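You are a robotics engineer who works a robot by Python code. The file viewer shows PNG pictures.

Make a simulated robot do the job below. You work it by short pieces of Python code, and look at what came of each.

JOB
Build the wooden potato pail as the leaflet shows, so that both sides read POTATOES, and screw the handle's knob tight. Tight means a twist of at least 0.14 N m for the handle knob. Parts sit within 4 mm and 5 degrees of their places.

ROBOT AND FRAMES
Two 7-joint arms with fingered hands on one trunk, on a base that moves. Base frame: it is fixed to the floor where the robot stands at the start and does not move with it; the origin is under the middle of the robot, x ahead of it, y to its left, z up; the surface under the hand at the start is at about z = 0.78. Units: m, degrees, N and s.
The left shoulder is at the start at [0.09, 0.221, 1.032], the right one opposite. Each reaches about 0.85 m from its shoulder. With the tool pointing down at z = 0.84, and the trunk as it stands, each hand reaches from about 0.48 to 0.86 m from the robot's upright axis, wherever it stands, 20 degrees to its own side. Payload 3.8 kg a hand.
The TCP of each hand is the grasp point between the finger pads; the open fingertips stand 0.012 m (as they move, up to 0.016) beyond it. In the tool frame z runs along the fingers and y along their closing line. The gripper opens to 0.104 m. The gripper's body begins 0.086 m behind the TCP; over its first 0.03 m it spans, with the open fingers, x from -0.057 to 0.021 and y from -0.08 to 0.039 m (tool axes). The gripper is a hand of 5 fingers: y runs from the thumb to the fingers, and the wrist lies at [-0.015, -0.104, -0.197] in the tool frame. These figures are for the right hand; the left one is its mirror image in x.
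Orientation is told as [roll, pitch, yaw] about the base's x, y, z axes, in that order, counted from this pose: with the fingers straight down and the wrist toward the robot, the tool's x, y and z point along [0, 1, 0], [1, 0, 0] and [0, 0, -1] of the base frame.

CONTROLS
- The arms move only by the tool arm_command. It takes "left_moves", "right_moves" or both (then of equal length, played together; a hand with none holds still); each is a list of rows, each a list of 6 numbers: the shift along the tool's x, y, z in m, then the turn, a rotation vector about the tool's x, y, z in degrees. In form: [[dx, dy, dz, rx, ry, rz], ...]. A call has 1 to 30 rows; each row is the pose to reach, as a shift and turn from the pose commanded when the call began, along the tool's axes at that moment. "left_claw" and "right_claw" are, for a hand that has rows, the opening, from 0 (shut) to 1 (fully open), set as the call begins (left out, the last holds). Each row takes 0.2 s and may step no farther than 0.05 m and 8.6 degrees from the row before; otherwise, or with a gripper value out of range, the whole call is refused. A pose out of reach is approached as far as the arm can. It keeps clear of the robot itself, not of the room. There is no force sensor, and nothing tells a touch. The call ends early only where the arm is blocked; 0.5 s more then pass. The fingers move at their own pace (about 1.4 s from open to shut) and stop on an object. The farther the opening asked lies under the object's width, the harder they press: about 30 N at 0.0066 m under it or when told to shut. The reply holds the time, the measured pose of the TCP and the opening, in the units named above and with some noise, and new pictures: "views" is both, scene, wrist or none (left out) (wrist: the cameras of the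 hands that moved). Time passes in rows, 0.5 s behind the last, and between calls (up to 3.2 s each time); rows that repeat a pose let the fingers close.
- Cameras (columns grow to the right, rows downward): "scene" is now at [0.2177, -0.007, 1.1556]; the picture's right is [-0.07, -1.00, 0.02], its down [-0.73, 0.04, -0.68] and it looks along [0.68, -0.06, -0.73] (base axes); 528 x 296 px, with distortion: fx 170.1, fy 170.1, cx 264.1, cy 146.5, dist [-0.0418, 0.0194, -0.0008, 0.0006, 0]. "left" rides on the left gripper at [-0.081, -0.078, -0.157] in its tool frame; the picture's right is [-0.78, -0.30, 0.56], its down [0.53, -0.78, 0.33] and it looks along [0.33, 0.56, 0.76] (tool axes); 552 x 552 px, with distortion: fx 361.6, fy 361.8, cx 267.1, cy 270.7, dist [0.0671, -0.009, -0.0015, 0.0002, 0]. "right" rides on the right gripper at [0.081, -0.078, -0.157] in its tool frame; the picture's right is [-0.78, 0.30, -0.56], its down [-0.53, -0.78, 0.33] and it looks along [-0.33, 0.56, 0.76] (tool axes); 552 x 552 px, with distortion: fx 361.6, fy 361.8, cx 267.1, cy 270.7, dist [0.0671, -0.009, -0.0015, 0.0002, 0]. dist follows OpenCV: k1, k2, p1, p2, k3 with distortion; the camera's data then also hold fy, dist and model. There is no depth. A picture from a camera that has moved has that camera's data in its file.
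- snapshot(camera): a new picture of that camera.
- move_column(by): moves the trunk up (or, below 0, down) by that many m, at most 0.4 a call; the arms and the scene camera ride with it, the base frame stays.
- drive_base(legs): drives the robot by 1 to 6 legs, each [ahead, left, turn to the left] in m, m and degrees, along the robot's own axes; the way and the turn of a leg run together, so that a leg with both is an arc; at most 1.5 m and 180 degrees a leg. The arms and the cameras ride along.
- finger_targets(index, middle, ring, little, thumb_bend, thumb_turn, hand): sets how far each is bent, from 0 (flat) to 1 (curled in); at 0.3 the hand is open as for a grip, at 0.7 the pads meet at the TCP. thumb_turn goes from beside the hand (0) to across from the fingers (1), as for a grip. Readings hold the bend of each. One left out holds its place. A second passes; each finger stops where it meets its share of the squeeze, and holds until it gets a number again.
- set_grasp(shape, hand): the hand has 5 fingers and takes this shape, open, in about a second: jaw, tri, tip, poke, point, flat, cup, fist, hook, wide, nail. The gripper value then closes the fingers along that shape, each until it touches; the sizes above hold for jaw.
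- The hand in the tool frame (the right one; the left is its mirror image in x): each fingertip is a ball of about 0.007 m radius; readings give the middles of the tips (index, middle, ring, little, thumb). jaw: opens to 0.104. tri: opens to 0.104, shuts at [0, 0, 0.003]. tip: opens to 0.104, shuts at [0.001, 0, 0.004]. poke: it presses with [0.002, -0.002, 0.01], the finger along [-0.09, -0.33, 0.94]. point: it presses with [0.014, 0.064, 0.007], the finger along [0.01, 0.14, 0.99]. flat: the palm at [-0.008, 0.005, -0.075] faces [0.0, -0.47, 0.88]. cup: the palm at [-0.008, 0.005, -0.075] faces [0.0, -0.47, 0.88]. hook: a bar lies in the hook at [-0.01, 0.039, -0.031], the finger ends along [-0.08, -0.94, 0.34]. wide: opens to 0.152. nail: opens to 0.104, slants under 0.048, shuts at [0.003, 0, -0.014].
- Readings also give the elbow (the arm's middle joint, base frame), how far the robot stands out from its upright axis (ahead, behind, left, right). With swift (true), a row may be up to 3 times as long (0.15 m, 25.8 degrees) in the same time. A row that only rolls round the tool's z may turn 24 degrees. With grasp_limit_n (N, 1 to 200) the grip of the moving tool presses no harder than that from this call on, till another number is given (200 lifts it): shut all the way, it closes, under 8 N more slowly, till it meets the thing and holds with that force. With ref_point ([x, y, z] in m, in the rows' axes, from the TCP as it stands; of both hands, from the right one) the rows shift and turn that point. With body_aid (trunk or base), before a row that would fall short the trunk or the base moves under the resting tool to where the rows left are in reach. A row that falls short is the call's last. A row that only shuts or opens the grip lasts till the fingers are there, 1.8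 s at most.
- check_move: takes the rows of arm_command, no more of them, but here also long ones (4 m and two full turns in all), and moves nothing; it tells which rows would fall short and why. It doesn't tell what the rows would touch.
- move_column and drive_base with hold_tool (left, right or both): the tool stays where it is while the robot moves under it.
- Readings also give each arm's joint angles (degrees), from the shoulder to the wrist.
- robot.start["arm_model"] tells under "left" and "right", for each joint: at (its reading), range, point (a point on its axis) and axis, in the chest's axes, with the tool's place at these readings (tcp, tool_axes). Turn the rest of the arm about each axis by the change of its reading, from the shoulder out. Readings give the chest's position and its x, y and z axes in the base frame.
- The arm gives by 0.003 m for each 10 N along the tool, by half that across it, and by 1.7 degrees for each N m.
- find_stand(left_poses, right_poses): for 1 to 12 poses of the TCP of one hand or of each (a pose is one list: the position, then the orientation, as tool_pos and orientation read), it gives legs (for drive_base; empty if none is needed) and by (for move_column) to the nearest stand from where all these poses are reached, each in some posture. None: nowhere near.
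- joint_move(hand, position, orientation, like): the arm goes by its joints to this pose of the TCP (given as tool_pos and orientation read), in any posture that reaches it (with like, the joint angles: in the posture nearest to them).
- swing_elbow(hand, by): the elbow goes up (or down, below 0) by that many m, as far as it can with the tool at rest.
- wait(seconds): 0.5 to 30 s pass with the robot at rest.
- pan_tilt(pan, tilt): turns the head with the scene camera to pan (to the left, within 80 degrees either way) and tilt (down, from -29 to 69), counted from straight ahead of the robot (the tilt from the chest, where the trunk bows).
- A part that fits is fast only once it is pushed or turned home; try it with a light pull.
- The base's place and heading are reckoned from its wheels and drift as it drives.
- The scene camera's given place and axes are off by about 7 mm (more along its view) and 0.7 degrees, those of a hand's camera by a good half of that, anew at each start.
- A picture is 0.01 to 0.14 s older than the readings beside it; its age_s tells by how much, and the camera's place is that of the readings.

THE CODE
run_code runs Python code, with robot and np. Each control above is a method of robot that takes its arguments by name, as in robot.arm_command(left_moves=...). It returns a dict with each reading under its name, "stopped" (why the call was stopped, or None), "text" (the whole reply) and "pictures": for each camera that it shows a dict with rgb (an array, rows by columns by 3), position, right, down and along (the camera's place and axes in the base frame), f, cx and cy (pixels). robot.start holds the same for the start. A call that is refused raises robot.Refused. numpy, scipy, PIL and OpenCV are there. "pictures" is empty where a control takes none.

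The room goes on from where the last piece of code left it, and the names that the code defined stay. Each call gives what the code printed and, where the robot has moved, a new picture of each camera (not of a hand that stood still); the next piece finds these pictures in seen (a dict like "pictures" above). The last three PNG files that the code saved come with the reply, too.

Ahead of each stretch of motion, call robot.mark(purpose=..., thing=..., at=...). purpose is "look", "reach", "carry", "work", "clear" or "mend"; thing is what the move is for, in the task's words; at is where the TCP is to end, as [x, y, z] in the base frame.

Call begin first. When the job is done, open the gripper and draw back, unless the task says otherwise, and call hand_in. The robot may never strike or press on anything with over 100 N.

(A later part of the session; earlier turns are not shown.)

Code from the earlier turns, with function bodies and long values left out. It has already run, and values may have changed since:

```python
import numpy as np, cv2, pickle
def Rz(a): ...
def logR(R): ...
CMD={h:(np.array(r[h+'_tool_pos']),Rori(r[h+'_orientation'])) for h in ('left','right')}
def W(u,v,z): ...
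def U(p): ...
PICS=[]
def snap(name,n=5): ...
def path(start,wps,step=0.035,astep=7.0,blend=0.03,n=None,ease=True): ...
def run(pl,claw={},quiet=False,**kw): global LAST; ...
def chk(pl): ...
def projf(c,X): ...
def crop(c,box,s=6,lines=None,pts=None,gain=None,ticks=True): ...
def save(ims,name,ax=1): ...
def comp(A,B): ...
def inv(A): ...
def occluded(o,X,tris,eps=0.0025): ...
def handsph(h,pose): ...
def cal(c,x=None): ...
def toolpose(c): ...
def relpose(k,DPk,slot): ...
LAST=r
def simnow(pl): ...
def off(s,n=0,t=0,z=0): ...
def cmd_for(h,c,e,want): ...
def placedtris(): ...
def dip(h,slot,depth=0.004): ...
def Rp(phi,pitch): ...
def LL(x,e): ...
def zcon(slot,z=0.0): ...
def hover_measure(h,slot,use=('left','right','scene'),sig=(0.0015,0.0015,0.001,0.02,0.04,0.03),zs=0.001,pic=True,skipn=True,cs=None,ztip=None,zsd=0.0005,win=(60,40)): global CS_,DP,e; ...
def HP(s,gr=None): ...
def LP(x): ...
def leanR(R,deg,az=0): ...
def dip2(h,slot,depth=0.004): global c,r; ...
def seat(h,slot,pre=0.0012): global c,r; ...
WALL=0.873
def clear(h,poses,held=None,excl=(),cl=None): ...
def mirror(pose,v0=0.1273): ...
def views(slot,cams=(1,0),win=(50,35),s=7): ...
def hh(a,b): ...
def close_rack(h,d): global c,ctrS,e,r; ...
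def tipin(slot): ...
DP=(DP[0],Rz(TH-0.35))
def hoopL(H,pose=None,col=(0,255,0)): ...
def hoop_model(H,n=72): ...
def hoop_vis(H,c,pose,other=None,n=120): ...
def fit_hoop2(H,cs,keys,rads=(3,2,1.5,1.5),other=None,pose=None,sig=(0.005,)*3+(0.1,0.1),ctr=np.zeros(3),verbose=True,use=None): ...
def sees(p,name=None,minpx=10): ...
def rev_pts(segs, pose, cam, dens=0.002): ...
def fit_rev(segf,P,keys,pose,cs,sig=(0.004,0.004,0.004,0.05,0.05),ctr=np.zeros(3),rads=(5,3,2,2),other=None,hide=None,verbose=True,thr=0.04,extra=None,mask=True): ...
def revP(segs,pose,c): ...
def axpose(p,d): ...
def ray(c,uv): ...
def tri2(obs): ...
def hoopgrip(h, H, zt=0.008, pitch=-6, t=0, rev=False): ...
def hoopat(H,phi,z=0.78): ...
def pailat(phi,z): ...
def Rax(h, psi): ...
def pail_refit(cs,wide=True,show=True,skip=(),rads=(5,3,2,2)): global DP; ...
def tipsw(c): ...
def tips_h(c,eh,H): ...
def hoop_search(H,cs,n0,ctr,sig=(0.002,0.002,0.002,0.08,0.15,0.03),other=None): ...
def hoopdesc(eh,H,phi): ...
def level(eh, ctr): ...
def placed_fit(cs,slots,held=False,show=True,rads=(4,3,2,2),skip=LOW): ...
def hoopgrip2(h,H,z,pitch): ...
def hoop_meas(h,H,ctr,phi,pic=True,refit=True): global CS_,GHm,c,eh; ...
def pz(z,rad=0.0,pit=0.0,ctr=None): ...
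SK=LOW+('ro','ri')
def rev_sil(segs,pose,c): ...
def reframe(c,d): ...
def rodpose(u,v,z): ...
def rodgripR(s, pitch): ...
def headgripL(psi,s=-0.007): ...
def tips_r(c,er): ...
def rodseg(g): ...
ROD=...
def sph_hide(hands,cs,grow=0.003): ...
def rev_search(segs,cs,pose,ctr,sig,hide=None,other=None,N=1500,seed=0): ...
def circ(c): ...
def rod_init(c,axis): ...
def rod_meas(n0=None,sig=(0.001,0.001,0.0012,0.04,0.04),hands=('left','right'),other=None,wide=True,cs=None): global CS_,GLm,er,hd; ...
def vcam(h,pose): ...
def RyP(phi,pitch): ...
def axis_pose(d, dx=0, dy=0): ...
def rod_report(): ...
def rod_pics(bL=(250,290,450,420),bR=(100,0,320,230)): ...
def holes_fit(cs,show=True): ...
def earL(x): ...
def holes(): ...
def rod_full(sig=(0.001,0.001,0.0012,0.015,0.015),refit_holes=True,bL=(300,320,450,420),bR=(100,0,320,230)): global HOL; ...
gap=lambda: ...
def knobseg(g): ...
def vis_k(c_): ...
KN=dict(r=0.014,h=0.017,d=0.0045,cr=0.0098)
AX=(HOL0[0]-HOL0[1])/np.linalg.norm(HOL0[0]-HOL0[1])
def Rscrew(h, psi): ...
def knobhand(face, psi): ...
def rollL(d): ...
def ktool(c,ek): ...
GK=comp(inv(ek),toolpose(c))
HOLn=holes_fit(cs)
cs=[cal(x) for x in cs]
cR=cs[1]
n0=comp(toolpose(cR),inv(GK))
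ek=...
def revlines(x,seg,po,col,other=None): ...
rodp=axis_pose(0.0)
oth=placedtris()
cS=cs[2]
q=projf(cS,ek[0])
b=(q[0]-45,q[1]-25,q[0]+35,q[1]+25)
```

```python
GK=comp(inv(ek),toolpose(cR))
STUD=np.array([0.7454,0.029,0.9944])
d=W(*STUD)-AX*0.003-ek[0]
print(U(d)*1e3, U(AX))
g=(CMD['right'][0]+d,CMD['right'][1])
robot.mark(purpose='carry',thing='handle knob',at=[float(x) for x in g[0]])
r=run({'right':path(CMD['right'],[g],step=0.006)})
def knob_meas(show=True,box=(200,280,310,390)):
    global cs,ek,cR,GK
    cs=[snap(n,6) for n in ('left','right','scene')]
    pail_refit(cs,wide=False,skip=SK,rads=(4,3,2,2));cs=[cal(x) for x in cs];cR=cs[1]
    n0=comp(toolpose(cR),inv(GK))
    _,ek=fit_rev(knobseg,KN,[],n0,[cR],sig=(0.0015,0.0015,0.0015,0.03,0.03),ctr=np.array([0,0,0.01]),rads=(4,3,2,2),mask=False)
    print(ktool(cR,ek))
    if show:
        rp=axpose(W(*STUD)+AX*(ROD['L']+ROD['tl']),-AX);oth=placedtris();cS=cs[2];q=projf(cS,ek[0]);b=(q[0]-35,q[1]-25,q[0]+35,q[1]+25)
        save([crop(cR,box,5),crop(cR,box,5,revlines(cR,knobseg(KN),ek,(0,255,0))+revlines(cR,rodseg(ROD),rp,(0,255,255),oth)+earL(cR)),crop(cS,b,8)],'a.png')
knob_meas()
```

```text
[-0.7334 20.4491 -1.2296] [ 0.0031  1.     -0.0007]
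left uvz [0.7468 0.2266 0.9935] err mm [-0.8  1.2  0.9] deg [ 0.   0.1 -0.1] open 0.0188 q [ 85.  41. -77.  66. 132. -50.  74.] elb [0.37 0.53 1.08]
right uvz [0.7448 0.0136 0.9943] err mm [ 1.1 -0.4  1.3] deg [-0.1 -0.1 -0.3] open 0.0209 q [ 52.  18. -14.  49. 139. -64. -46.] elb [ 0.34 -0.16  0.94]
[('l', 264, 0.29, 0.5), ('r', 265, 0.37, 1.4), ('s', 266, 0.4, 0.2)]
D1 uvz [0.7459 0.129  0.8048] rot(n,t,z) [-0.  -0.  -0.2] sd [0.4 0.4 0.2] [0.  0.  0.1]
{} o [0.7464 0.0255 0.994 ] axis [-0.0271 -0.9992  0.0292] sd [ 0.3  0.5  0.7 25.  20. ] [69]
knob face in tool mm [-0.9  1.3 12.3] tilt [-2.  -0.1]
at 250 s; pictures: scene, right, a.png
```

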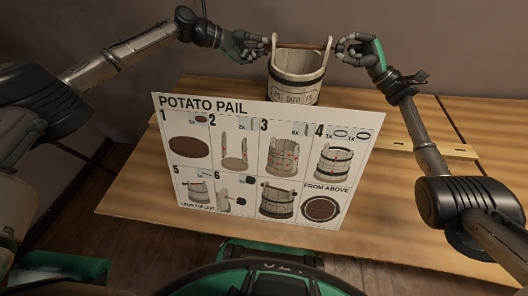

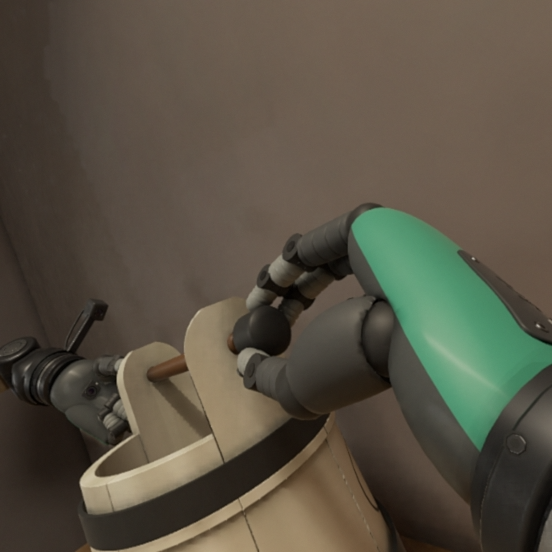

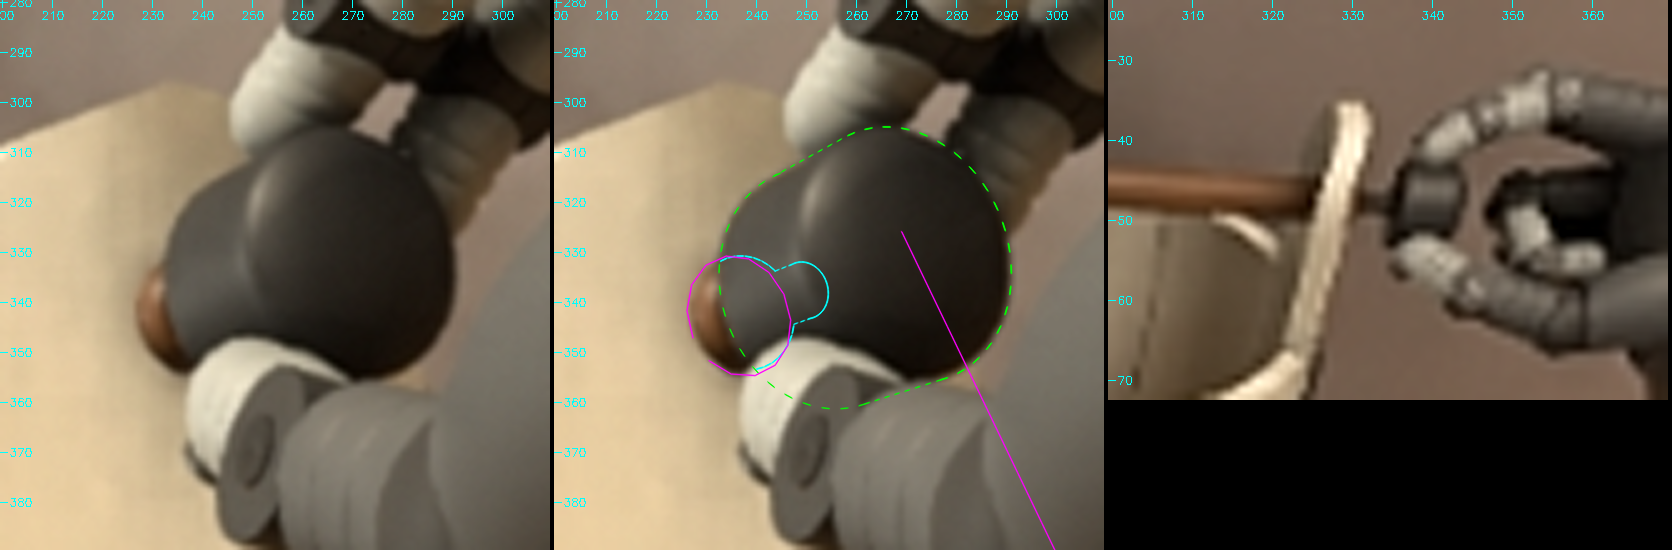

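```python
g=(CMD['right'][0]+W(-0.0006,0,0.0001)-W(0,0,0)+AX*0.0062,CMD['right'][1])
robot.mark(purpose='carry',thing='handle knob',at=[float(x) for x in g[0]])
r=run({'right':path(CMD['right'],[g],step=0.002)})
knob_meas()
```

```text
left uvz [0.7468 0.2267 0.9935] err mm [-0.9  1.3  0.9] deg [ 0.   0.1 -0.1] open 0.0188 q [ 85.  41. -77.  66. 132. -50.  74.] elb [0.37 0.53 1.08]
right uvz [0.7452 0.0199 0.9946] err mm [ 2.  -0.3  1.5] deg [-0.1 -0.1 -0.3] open 0.0209 q [ 51.  18. -14.  50. 138. -62. -46.] elb [ 0.34 -0.16  0.94]
[('l', 267, 0.28, 0.4), ('r', 268, 0.38, 1.8), ('s', 269, 0.39, 0.2)]
D1 uvz [0.7458 0.1287 0.8046] rot(n,t,z) [-0.  -0.  -0.4] sd [0.4 0.4 0.2] [0.  0.  0.1]
{} o [0.7452 0.033  0.9941] axis [-0.0266 -0.9992  0.0309] sd [ 0.3  0.5  0.7 24.8 19.9] [69]
knob face in tool mm [-0.8  1.1 12. ] tilt [-2.  -0.2]
at 252 s; pictures: scene, right, a.png
```

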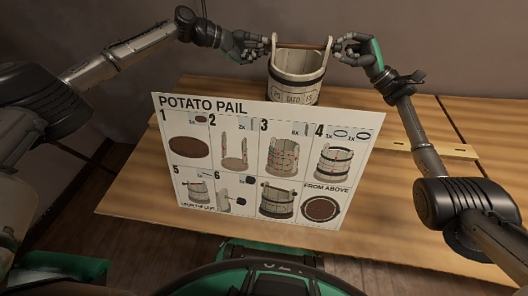

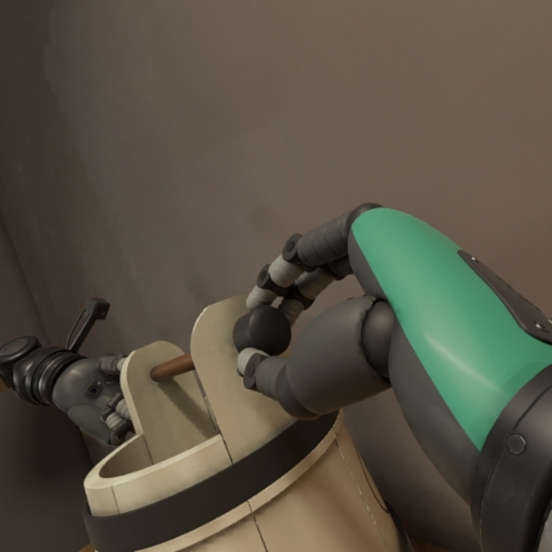

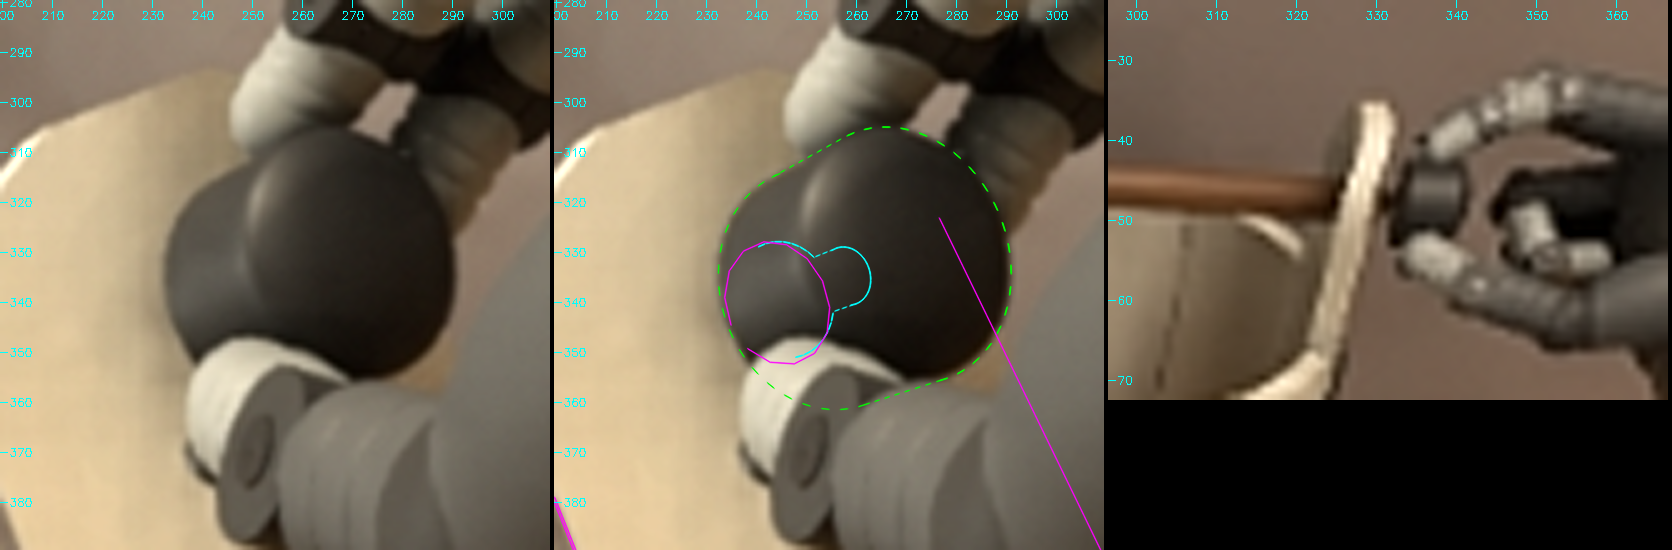

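```python
g=(CMD['right'][0]+AX*0.004,CMD['right'][1])
robot.mark(purpose='work',thing='handle knob',at=[float(x) for x in g[0]])
r=run({'right':path(CMD['right'],[g],step=0.002)})
knob_meas()
```

```text
left uvz [0.7468 0.2268 0.9935] err mm [-0.9  1.4  0.9] deg [ 0.   0.1 -0.1] open 0.0189 q [ 85.  41. -77.  66. 132. -50.  74.] elb [0.37 0.53 1.08]
right uvz [0.7438 0.024  0.9944] err mm [ 0.6 -0.2  1.3] deg [-0.   0.  -0.1] open 0.0209 q [ 51.  18. -14.  51. 138. -62. -46.] elb [ 0.34 -0.16  0.94]
[('l', 270, 0.25, 0.5), ('r', 271, 0.43, 0.9), ('s', 272, 0.41, 0.1)]
D1 uvz [0.7457 0.1286 0.8048] rot(n,t,z) [-0.  -0.  -0.4] sd [0.4 0.4 0.2] [0.  0.  0.1]
{} o [0.7445 0.0351 0.9944] axis [-0.0261 -0.9993  0.0281] sd [ 0.3  0.5  0.7 25.8 20.4] [68]
knob face in tool mm [-0.2  0.2 11.3] tilt [-1.8 -0.1]
at 252 s; pictures: scene, right, a.png
```

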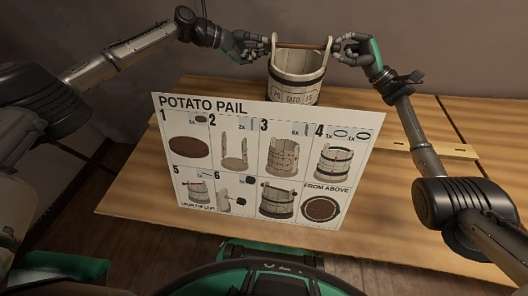

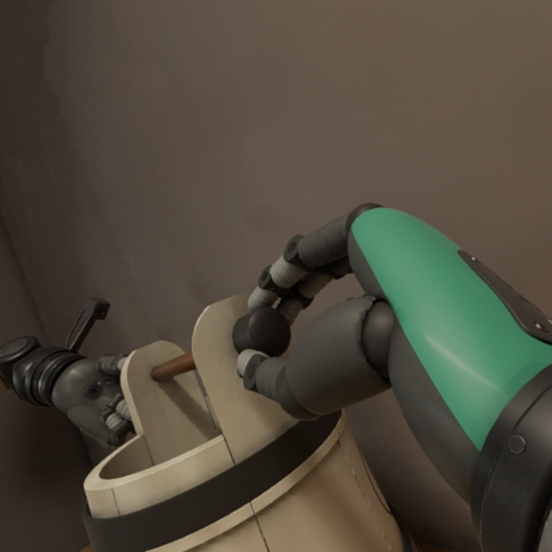

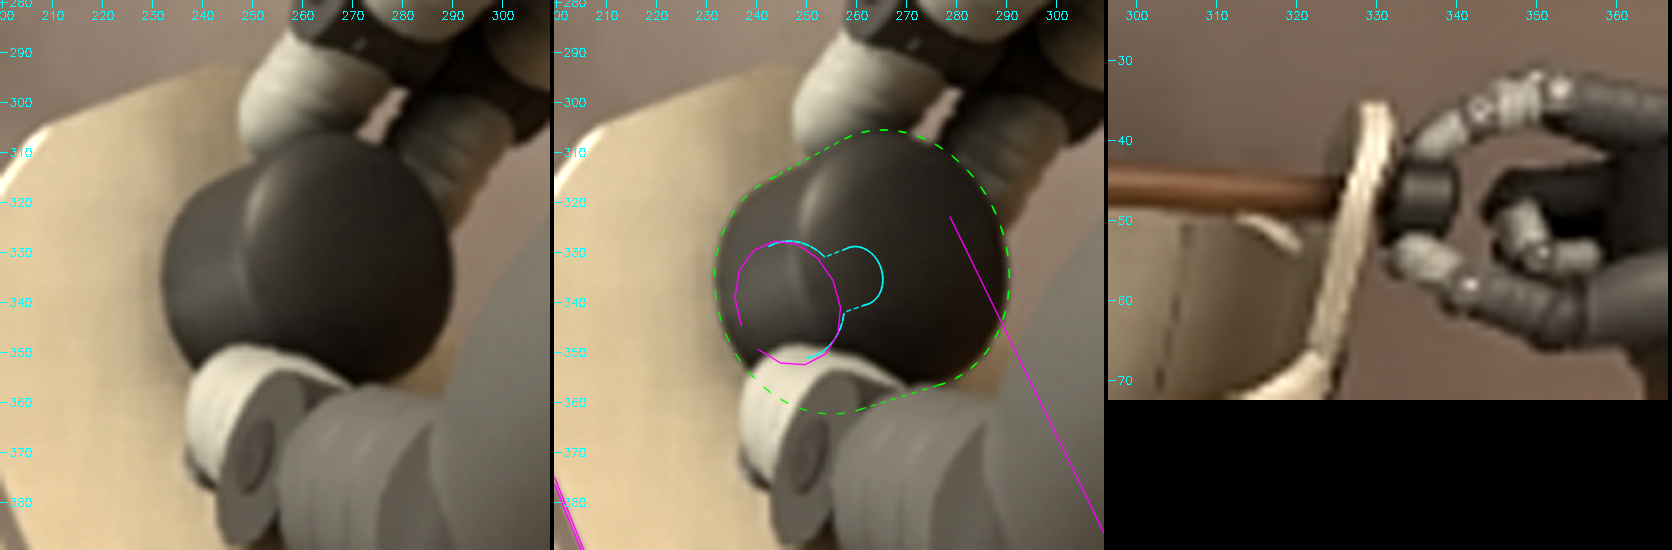

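```python
PSI=-40
def stroke(psi1,adv=0.0,per=16.0,off=np.zeros(3)):
    p0,R0=CMD['right'];n=int(np.ceil(abs(psi1-PSI)/per))+1
    v=np.ones(n);v[0]=0.55;v[-1]=0.45;tt=np.cumsum(v)/v.sum()
    return [(p0+(AX*adv+off)*t,R0@Rz((psi1-PSI)*t)) for t in tt]
pl=stroke(88,0.001)
print(len(pl),np.degrees(logR(pl[-1][1].T@Rscrew('right',88))))
```

```text
9 [-0. -0. -0.]
at 252 s; pictures: none, as the robot has not moved
```

```python
simnow({'right':pl});chk({'right':pl})
for p in pl:
    C,rr=handsph('right',p);cam=p[0]+p[1]@[0.081,-0.078,-0.157];print(round((WALL-U(C)[:,0]-rr).min(),3),U(cam).round(3),end=' | ')
```

```text
right 9 err 0.0002 q [88, 32, -69, 45, 125, -82, 98] elbow [ 0.4  -0.21  1.09] arm clr (0.092, 0) hand clr (0.192, 0) margin (27, 5, 0)
every row is in reach
0.071 [ 0.634 -0.132  1.022] | 0.08 [ 0.646 -0.132  1.051] | 0.084 [ 0.666 -0.132  1.075] | 0.083 [ 0.691 -0.132  1.093] | 0.085 [ 0.721 -0.132  1.104] | 0.09 [ 0.752 -0.132  1.105] | 0.062 [ 0.783 -0.132  1.098] | 0.035 [ 0.81  -0.132  1.083] | 0.024 [ 0.821 -0.132  1.074] |
at 252 s; pictures: scene
```

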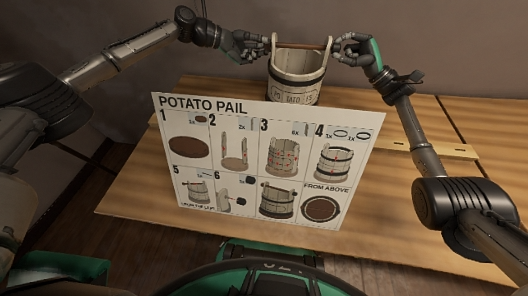

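```python
pl=stroke(85,0.001)
robot.mark(purpose='work',thing='handle knob',at=[float(x) for x in pl[-1][0]])
r=run({'right':pl});PSI=85
print(np.array(LAST['right_fingertips'])[[0,1,4]]*1e3,np.array(LAST['left_fingertips'])[[0,1,4]]*1e3)
knob_meas()
```

```text
left uvz [0.7468 0.2271 0.9936] err mm [-0.8  1.7  1. ] deg [ 0.1  0.3 -0. ] open 0.0189 q [ 85.  41. -77.  66. 132. -50.  74.] elb [0.37 0.53 1.08]
right uvz [0.7452 0.025  0.9932] err mm [ 1.9 -0.2  0.1] deg [-0.1  0.1 -0.1] open 0.0202 q [ 85.  32. -64.  46. 120. -81.  97.] elb [ 0.39 -0.21  1.08]
[[  7.8  17.6   4.9]
 [ -8.7  15.9   3.4]
 [ -0.1 -18.2   3.1]] [[ -8.6  14.5   4.3]
 [  8.2  15.5   2.8]
 [ -1.3 -20.1   3.3]]
[('l', 273, 0.26, 0.8), ('r', 274, 0.39, 1.8), ('s', 275, 0.36, 0.1)]
D1 uvz [0.7462 0.1285 0.8047] rot(n,t,z) [-0.  -0.  -0.1] sd [0.4 0.4 0.2] [0.  0.  0.1]
{} o [0.7452 0.0374 0.9927] axis [ 0.0191 -0.9998  0.0098] sd [ 0.3  0.5  0.7 25.6 19.8] [72]
knob face in tool mm [-0.1  0.3 12.2] tilt [-1.4  0.3]
at 255 s; pictures: scene, right, a.png
```

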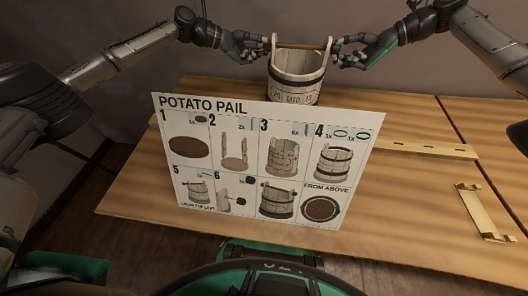

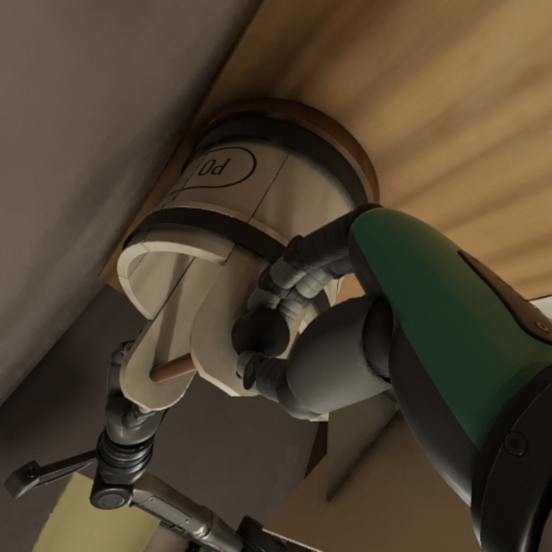

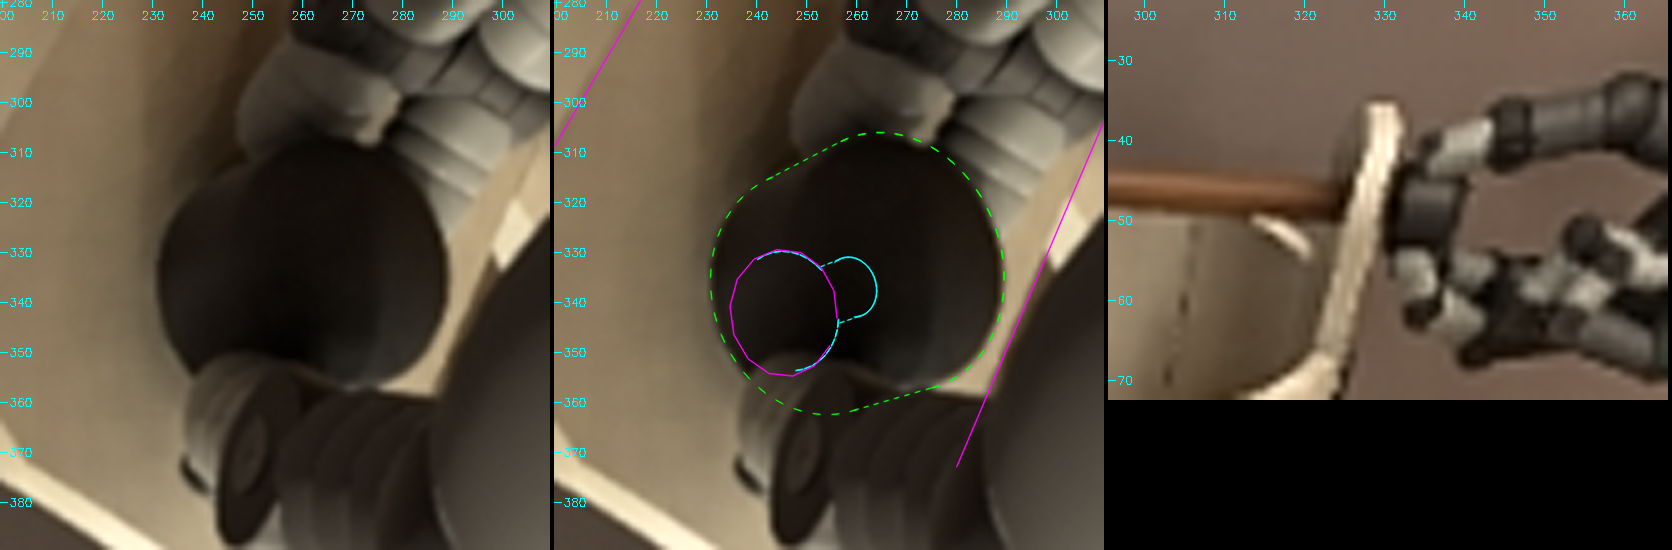

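```python
for c in PICS[-15:]:
    if c['name']=='right':
        rd=c['read'];print(c['id'],np.round(np.array(rd['right_fingertips'])[[0,1,4]]*1e3,1).tolist(),rd['right_opening'],'L',np.round(np.array(rd['left_fingertips'])[[0,1,4]]*1e3,1).tolist(),U(np.array(rd['left_tool_pos'])).round(4))
L=[c for c in PICS[-15:] if c['name']=='left'];S=[c for c in PICS[-15:] if c['name']=='scene']
save([crop(L[-3],(230,290,420,410),4),crop(L[-1],(230,290,420,410),4)],'a.png')
save([np.vstack([crop(s,(255,28,360,62),12) for s in S[-4:]])],'b.png')
```

```text
262 [[9.3, 16.7, 3.6], [-9.8, 15.2, 3.6], [0.5, -16.5, 2.4]] 0.0209 L [[-8.6, 14.5, 4.3], [7.8, 16.4, 3.6], [0.4, -19.0, 3.0]] [0.7469 0.2268 0.9937]
265 [[9.3, 16.7, 3.6], [-9.8, 15.2, 3.6], [0.5, -16.5, 2.4]] 0.0209 L [[-8.6, 14.5, 4.3], [7.8, 16.4, 3.6], [0.4, -19.0, 3.0]] [0.7468 0.2266 0.9935]
268 [[9.3, 16.7, 3.6], [-9.8, 15.2, 3.6], [0.5, -16.5, 2.4]] 0.0209 L [[-8.6, 14.5, 4.3], [7.8, 16.4, 3.6], [0.4, -19.0, 3.0]] [0.7468 0.2267 0.9935]
271 [[7.8, 17.6, 4.9], [-8.7, 15.9, 3.4], [0.5, -16.5, 2.4]] 0.0209 L [[-8.6, 14.5, 4.3], [8.2, 15.0, 3.5], [-1.0, -18.9, 2.8]] [0.7468 0.2268 0.9935]
274 [[7.8, 17.6, 4.9], [-8.7, 15.9, 3.4], [-0.1, -18.2, 3.1]] 0.0202 L [[-8.6, 14.5, 4.3], [8.2, 15.5, 2.8], [-1.3, -20.1, 3.3]] [0.7468 0.2271 0.9936]
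at 255 s; pictures: a.png, b.png
```

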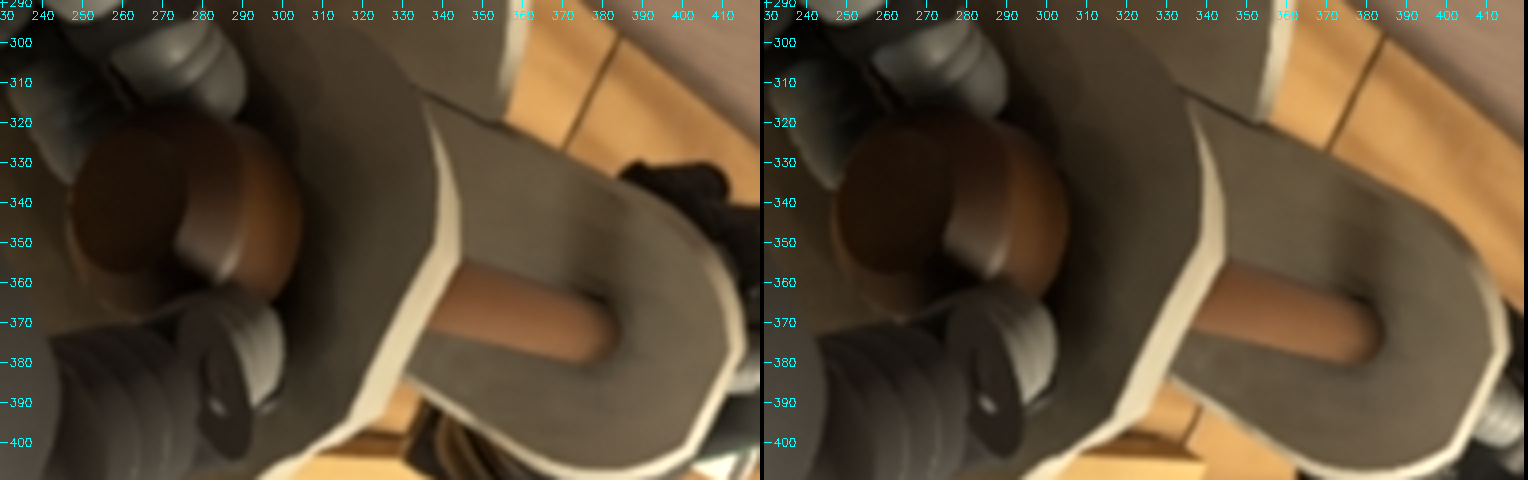

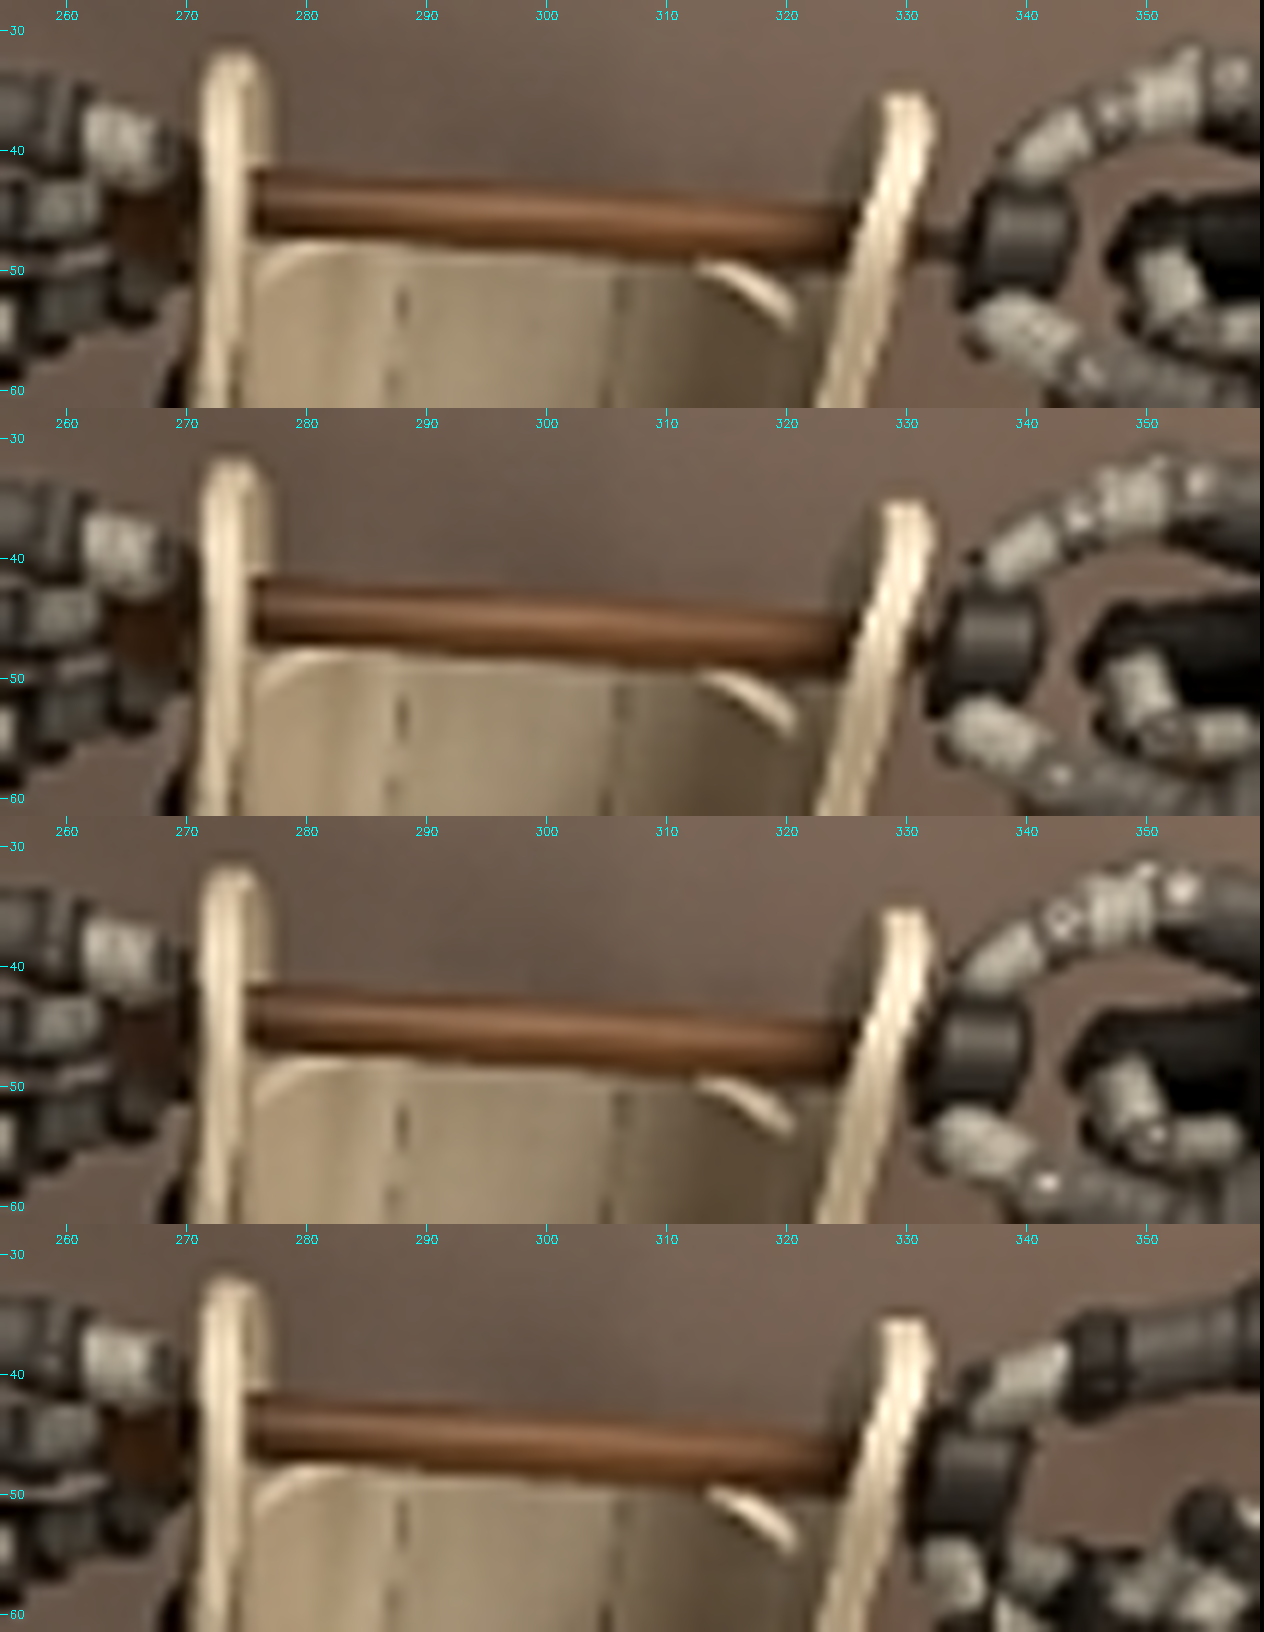

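```python
g=(CMD['right'][0]-AX*0.003+[0,0,0.0009],CMD['right'][1])
robot.mark(purpose='work',thing='handle knob',at=[float(x) for x in g[0]])
r=run({'right':path(CMD['right'],[g],step=0.002)})
def tips(): print('R',(np.array(LAST['right_fingertips'])[[0,1,4]]*1e3).round(1).tolist(),'L',(np.array(LAST['left_fingertips'])[[0,1,4]]*1e3).round(1).tolist())
tips()
knob_meas()
S=[c for c in PICS[-15:] if c['name']=='scene']
save([np.vstack([crop(s,(255,28,360,62),12) for s in S[-2:]])],'b.png')
```

```text
left uvz [0.7468 0.2264 0.9936] err mm [-0.8  1.   1. ] deg [ 0.1  0.1 -0.3] open 0.0189 q [ 85.  41. -77.  66. 132. -50.  74.] elb [0.37 0.53 1.08]
right uvz [0.7425 0.0241 0.9949] err mm [-0.7  1.9  0.9] deg [-0.1 -0.1 -0. ] open 0.0201 q [ 85.  32. -64.  47. 120. -81.  97.] elb [ 0.4  -0.21  1.08]
R [[7.8, 17.6, 4.9], [-8.6, 16.5, 2.9], [-0.1, -18.2, 3.1]] L [[-8.6, 14.5, 4.3], [8.2, 15.5, 2.8], [-0.1, -18.6, 2.9]]
[('l', 276, 0.37, 1.0), ('r', 277, 0.44, 2.4), ('s', 278, 0.45, 0.2)]
D1 uvz [0.7462 0.1282 0.8046] rot(n,t,z) [-0. -0. -0.] sd [0.4 0.4 0.2] [0.  0.  0.1]
{} o [0.7448 0.036  0.9936] axis [ 0.0279 -0.9996  0.0025] sd [ 0.3  0.4  0.7 26.1 20.6] [73]
knob face in tool mm [ 0.4  0.  12. ] tilt [-1.7 -0.1]
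at 256 s; pictures: scene, a.png, b.png
```

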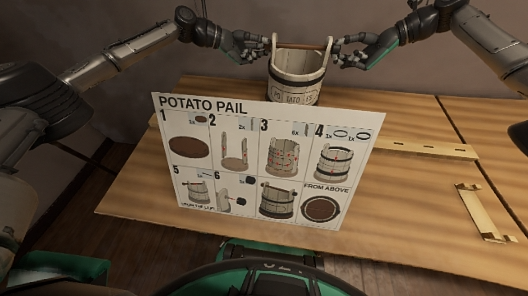

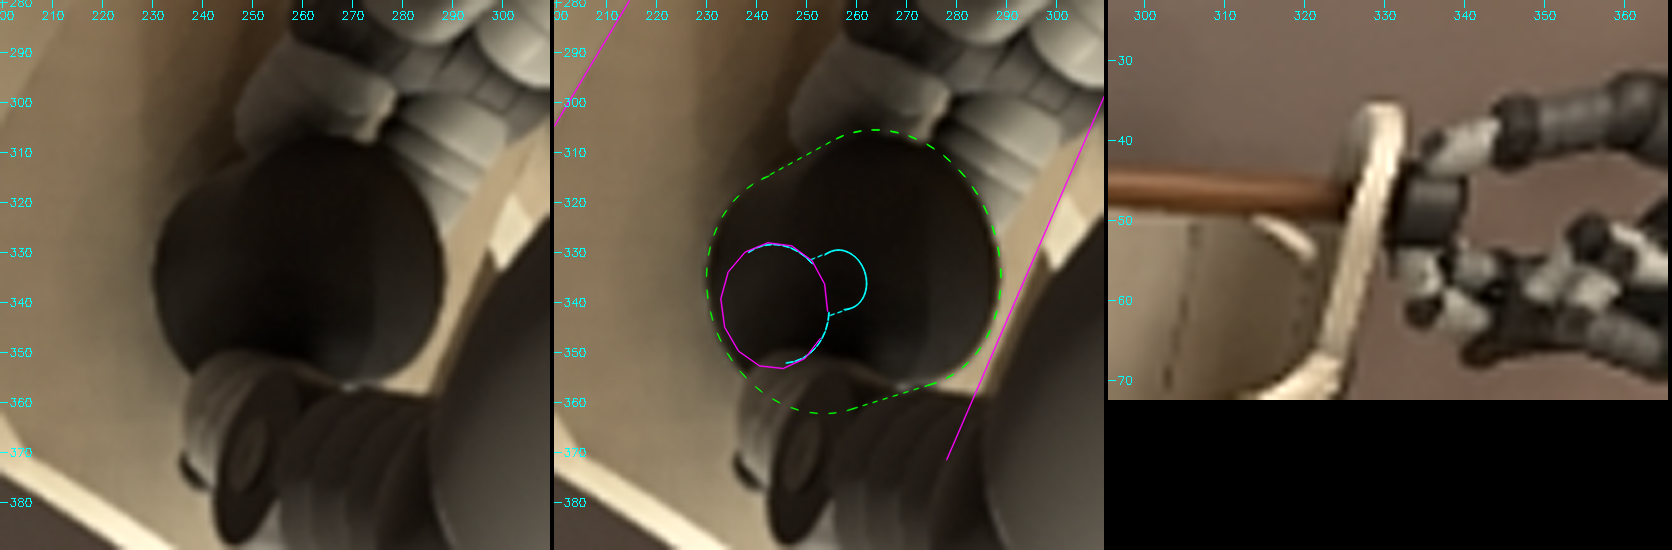

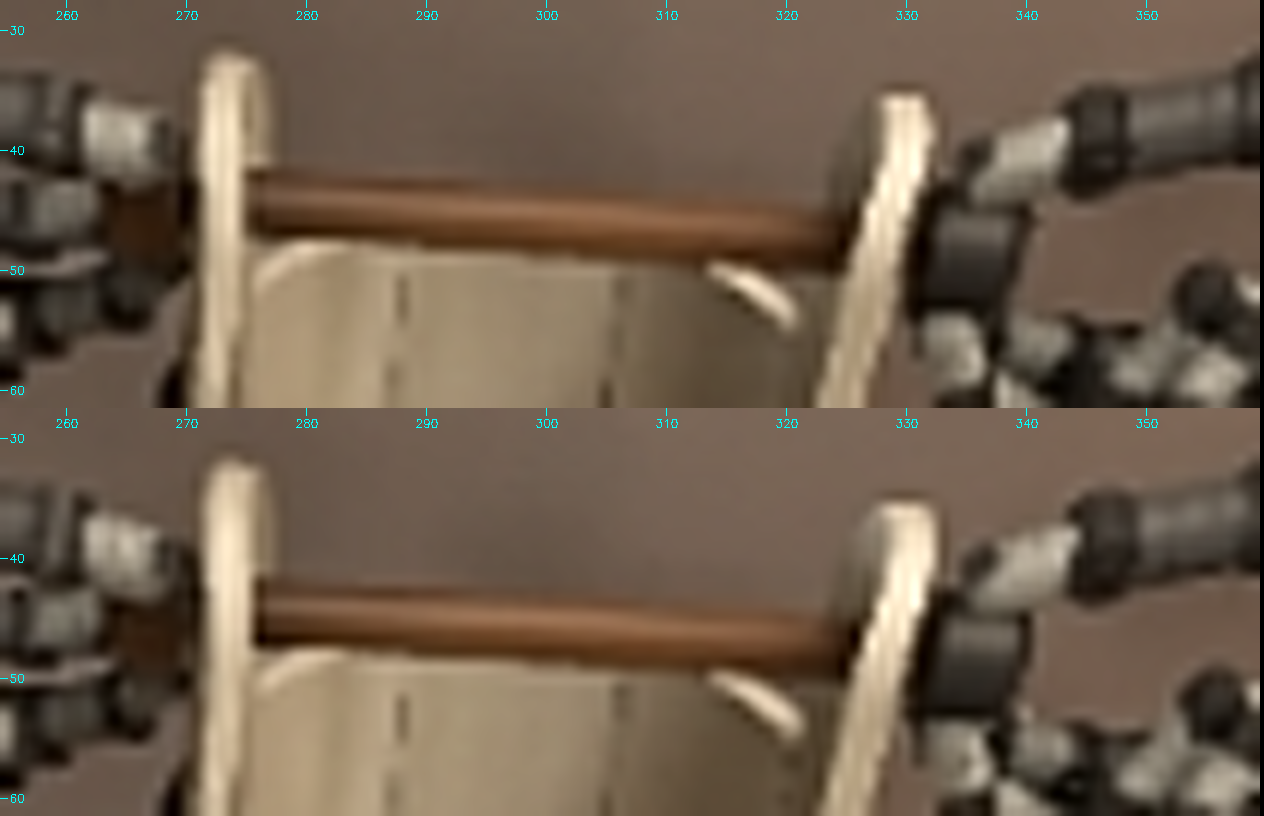

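```python
def rpose(psi,v): return W(0.7438,v,0.9931+0.0012*(psi+40)/125),Rscrew('right',psi)
def roll_rows(psi0,psi1,v0,v1,per,first=0.55,last=0.45):
    n=int(np.ceil(abs(psi1-psi0)/per))+1
    w=np.ones(n);w[0]=first;w[-1]=last;tt=np.cumsum(w)/w.sum()
    return [rpose(psi0+(psi1-psi0)*t,v0+(v1-v0)*t) for t in tt]
def back(v,psi=-45):
    global PSI
    v0=U(CMD['right'][0])[1];pl=[CMD['right']]+roll_rows(PSI,psi,v0,v,21)
    robot.mark(purpose='reach',thing='handle knob',at=[float(x) for x in pl[-1][0]])
    r=run({'right':pl},claw={'right':0.36});PSI=psi;return r
def fwd(adv,psi=85,N=15,per=16):
    global PSI
    v0=U(CMD['right'][0])[1];pl=[CMD['right']]+roll_rows(PSI,psi,v0,v0+adv,per)
    robot.mark(purpose='work',thing='handle knob',at=[float(x) for x in pl[-1][0]])
    r=run({'right':pl},claw={'right':0},grasp_limit_n=N);PSI=psi;tips();return r
print(U(CMD['right'][0]))
pl=roll_rows(85,-45,0.0222,0.025,21);simnow({'right':pl})
r=back(0.025)
knob_meas()
```

```text
[0.7432 0.0222 0.994 ]
right 8 err 0.0002 q [53, 15, -12, 45, 138, -67, -52] elbow [ 0.35 -0.15  0.95] arm clr (0.064, 7) hand clr (0.191, 6) margin (26, 5, 7)
left uvz [0.7468 0.2267 0.9936] err mm [-0.9  1.3  1. ] deg [-0.1  0.   0.2] open 0.0189 q [ 85.  41. -77.  66. 132. -50.  74.] elb [0.37 0.53 1.08]
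right uvz [0.7447 0.0243 0.994 ] err mm [ 0.9 -0.7  0.9] deg [ 0.1 -0.  -0.1] open 0.0367 q [ 53.  15. -12.  46. 137. -67. -52.] elb [ 0.35 -0.15  0.94]
[('l', 279, 0.25, 0.7), ('r', 280, 0.4, 0.6), ('s', 281, 0.34, 0.1)]
D1 uvz [0.7458 0.1284 0.8048] rot(n,t,z) [-0.  -0.  -0.1] sd [0.4 0.4 0.2] [0.  0.  0.1]
{} o [0.7449 0.0365 0.9929] axis [-0.025  -0.9995  0.0197] sd [ 0.3  0.4  0.6 24.2 19.2] [73]
knob face in tool mm [-0.9 -0.6 11.3] tilt [-1.5 -0.1]
at 259 s; pictures: scene, right, a.png
```

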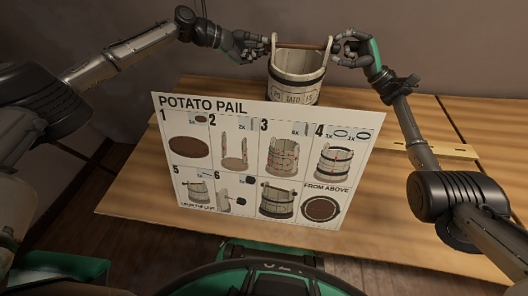

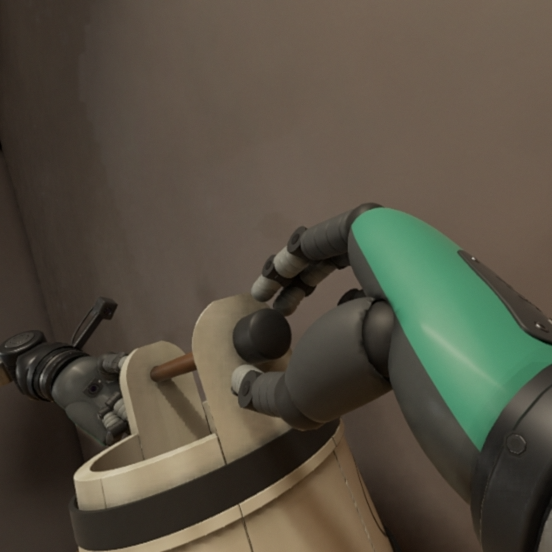

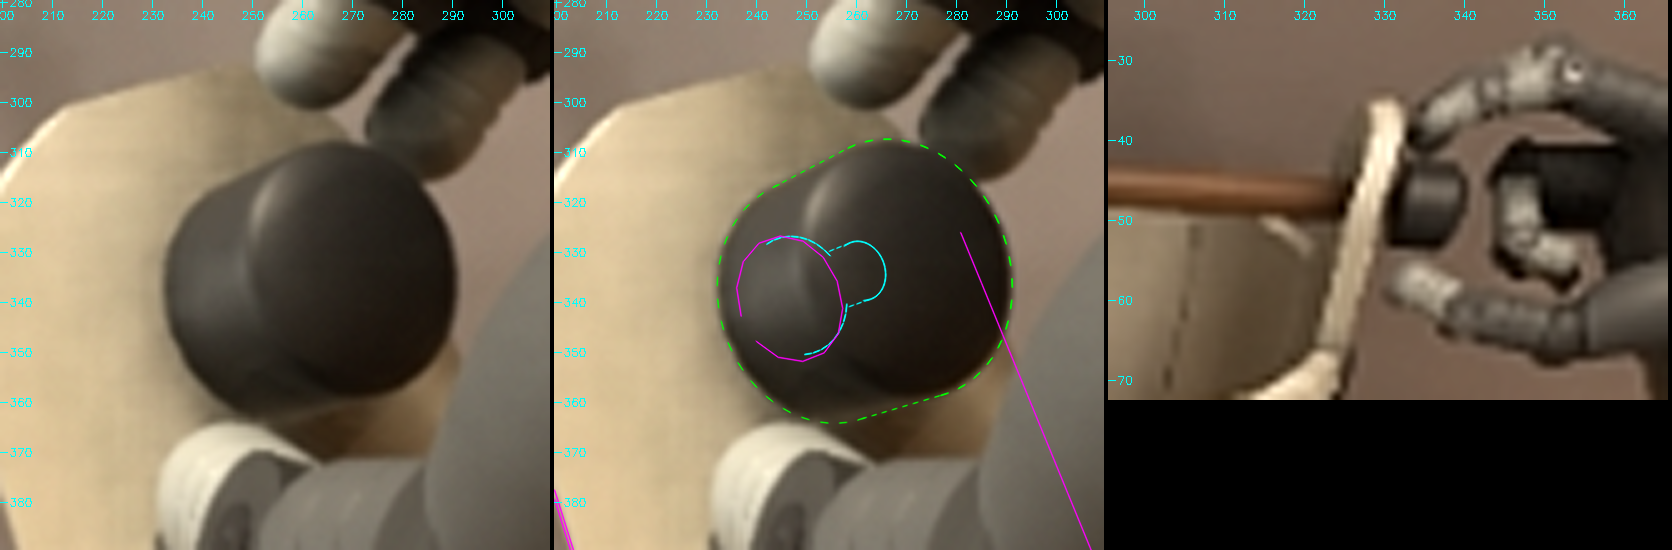

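```python
def rpose(psi,v): return W(0.7438,v,0.9926+0.001*(psi+40)/125),Rscrew('right',psi)
r=fwd(0.001)
knob_meas()
```

```text
left uvz [0.7467 0.2277 0.9922] err mm [-0.9  2.3 -0.4] deg [ 0.   0.2 -0.1] open 0.0189 q [ 84.  40. -77.  65. 133. -50.  74.] elb [0.37 0.53 1.08]
right uvz [0.7446 0.0257 0.9946] err mm [ 0.8 -0.3  1. ] deg [-0.1  0.2 -0.4] open 0.0156 q [ 86.  32. -66.  47. 122. -80.  97.] elb [ 0.39 -0.21  1.08]
R [[9.6, 15.5, 4.1], [-8.9, 15.2, 3.9], [-0.8, -18.6, 3.1]] L [[-8.6, 14.5, 4.3], [9.3, 15.2, 3.0], [-0.2, -19.7, 2.2]]
[('l', 282, 0.33, 2.1), ('r', 283, 0.45, 2.3), ('s', 284, 0.37, 0.3)]
D1 uvz [0.7463 0.1284 0.8048] rot(n,t,z) [-0. -0.  0.] sd [0.4 0.4 0.2] [0.  0.  0.1]
{} o [0.7458 0.0372 0.9941] axis [ 0.0135 -0.9998  0.0151] sd [ 0.3  0.4  0.7 25.6 20.2] [73]
knob face in tool mm [-0.3 -0.3 11.6] tilt [-1.4  0.6]
at 262 s; pictures: scene, right, a.png
```

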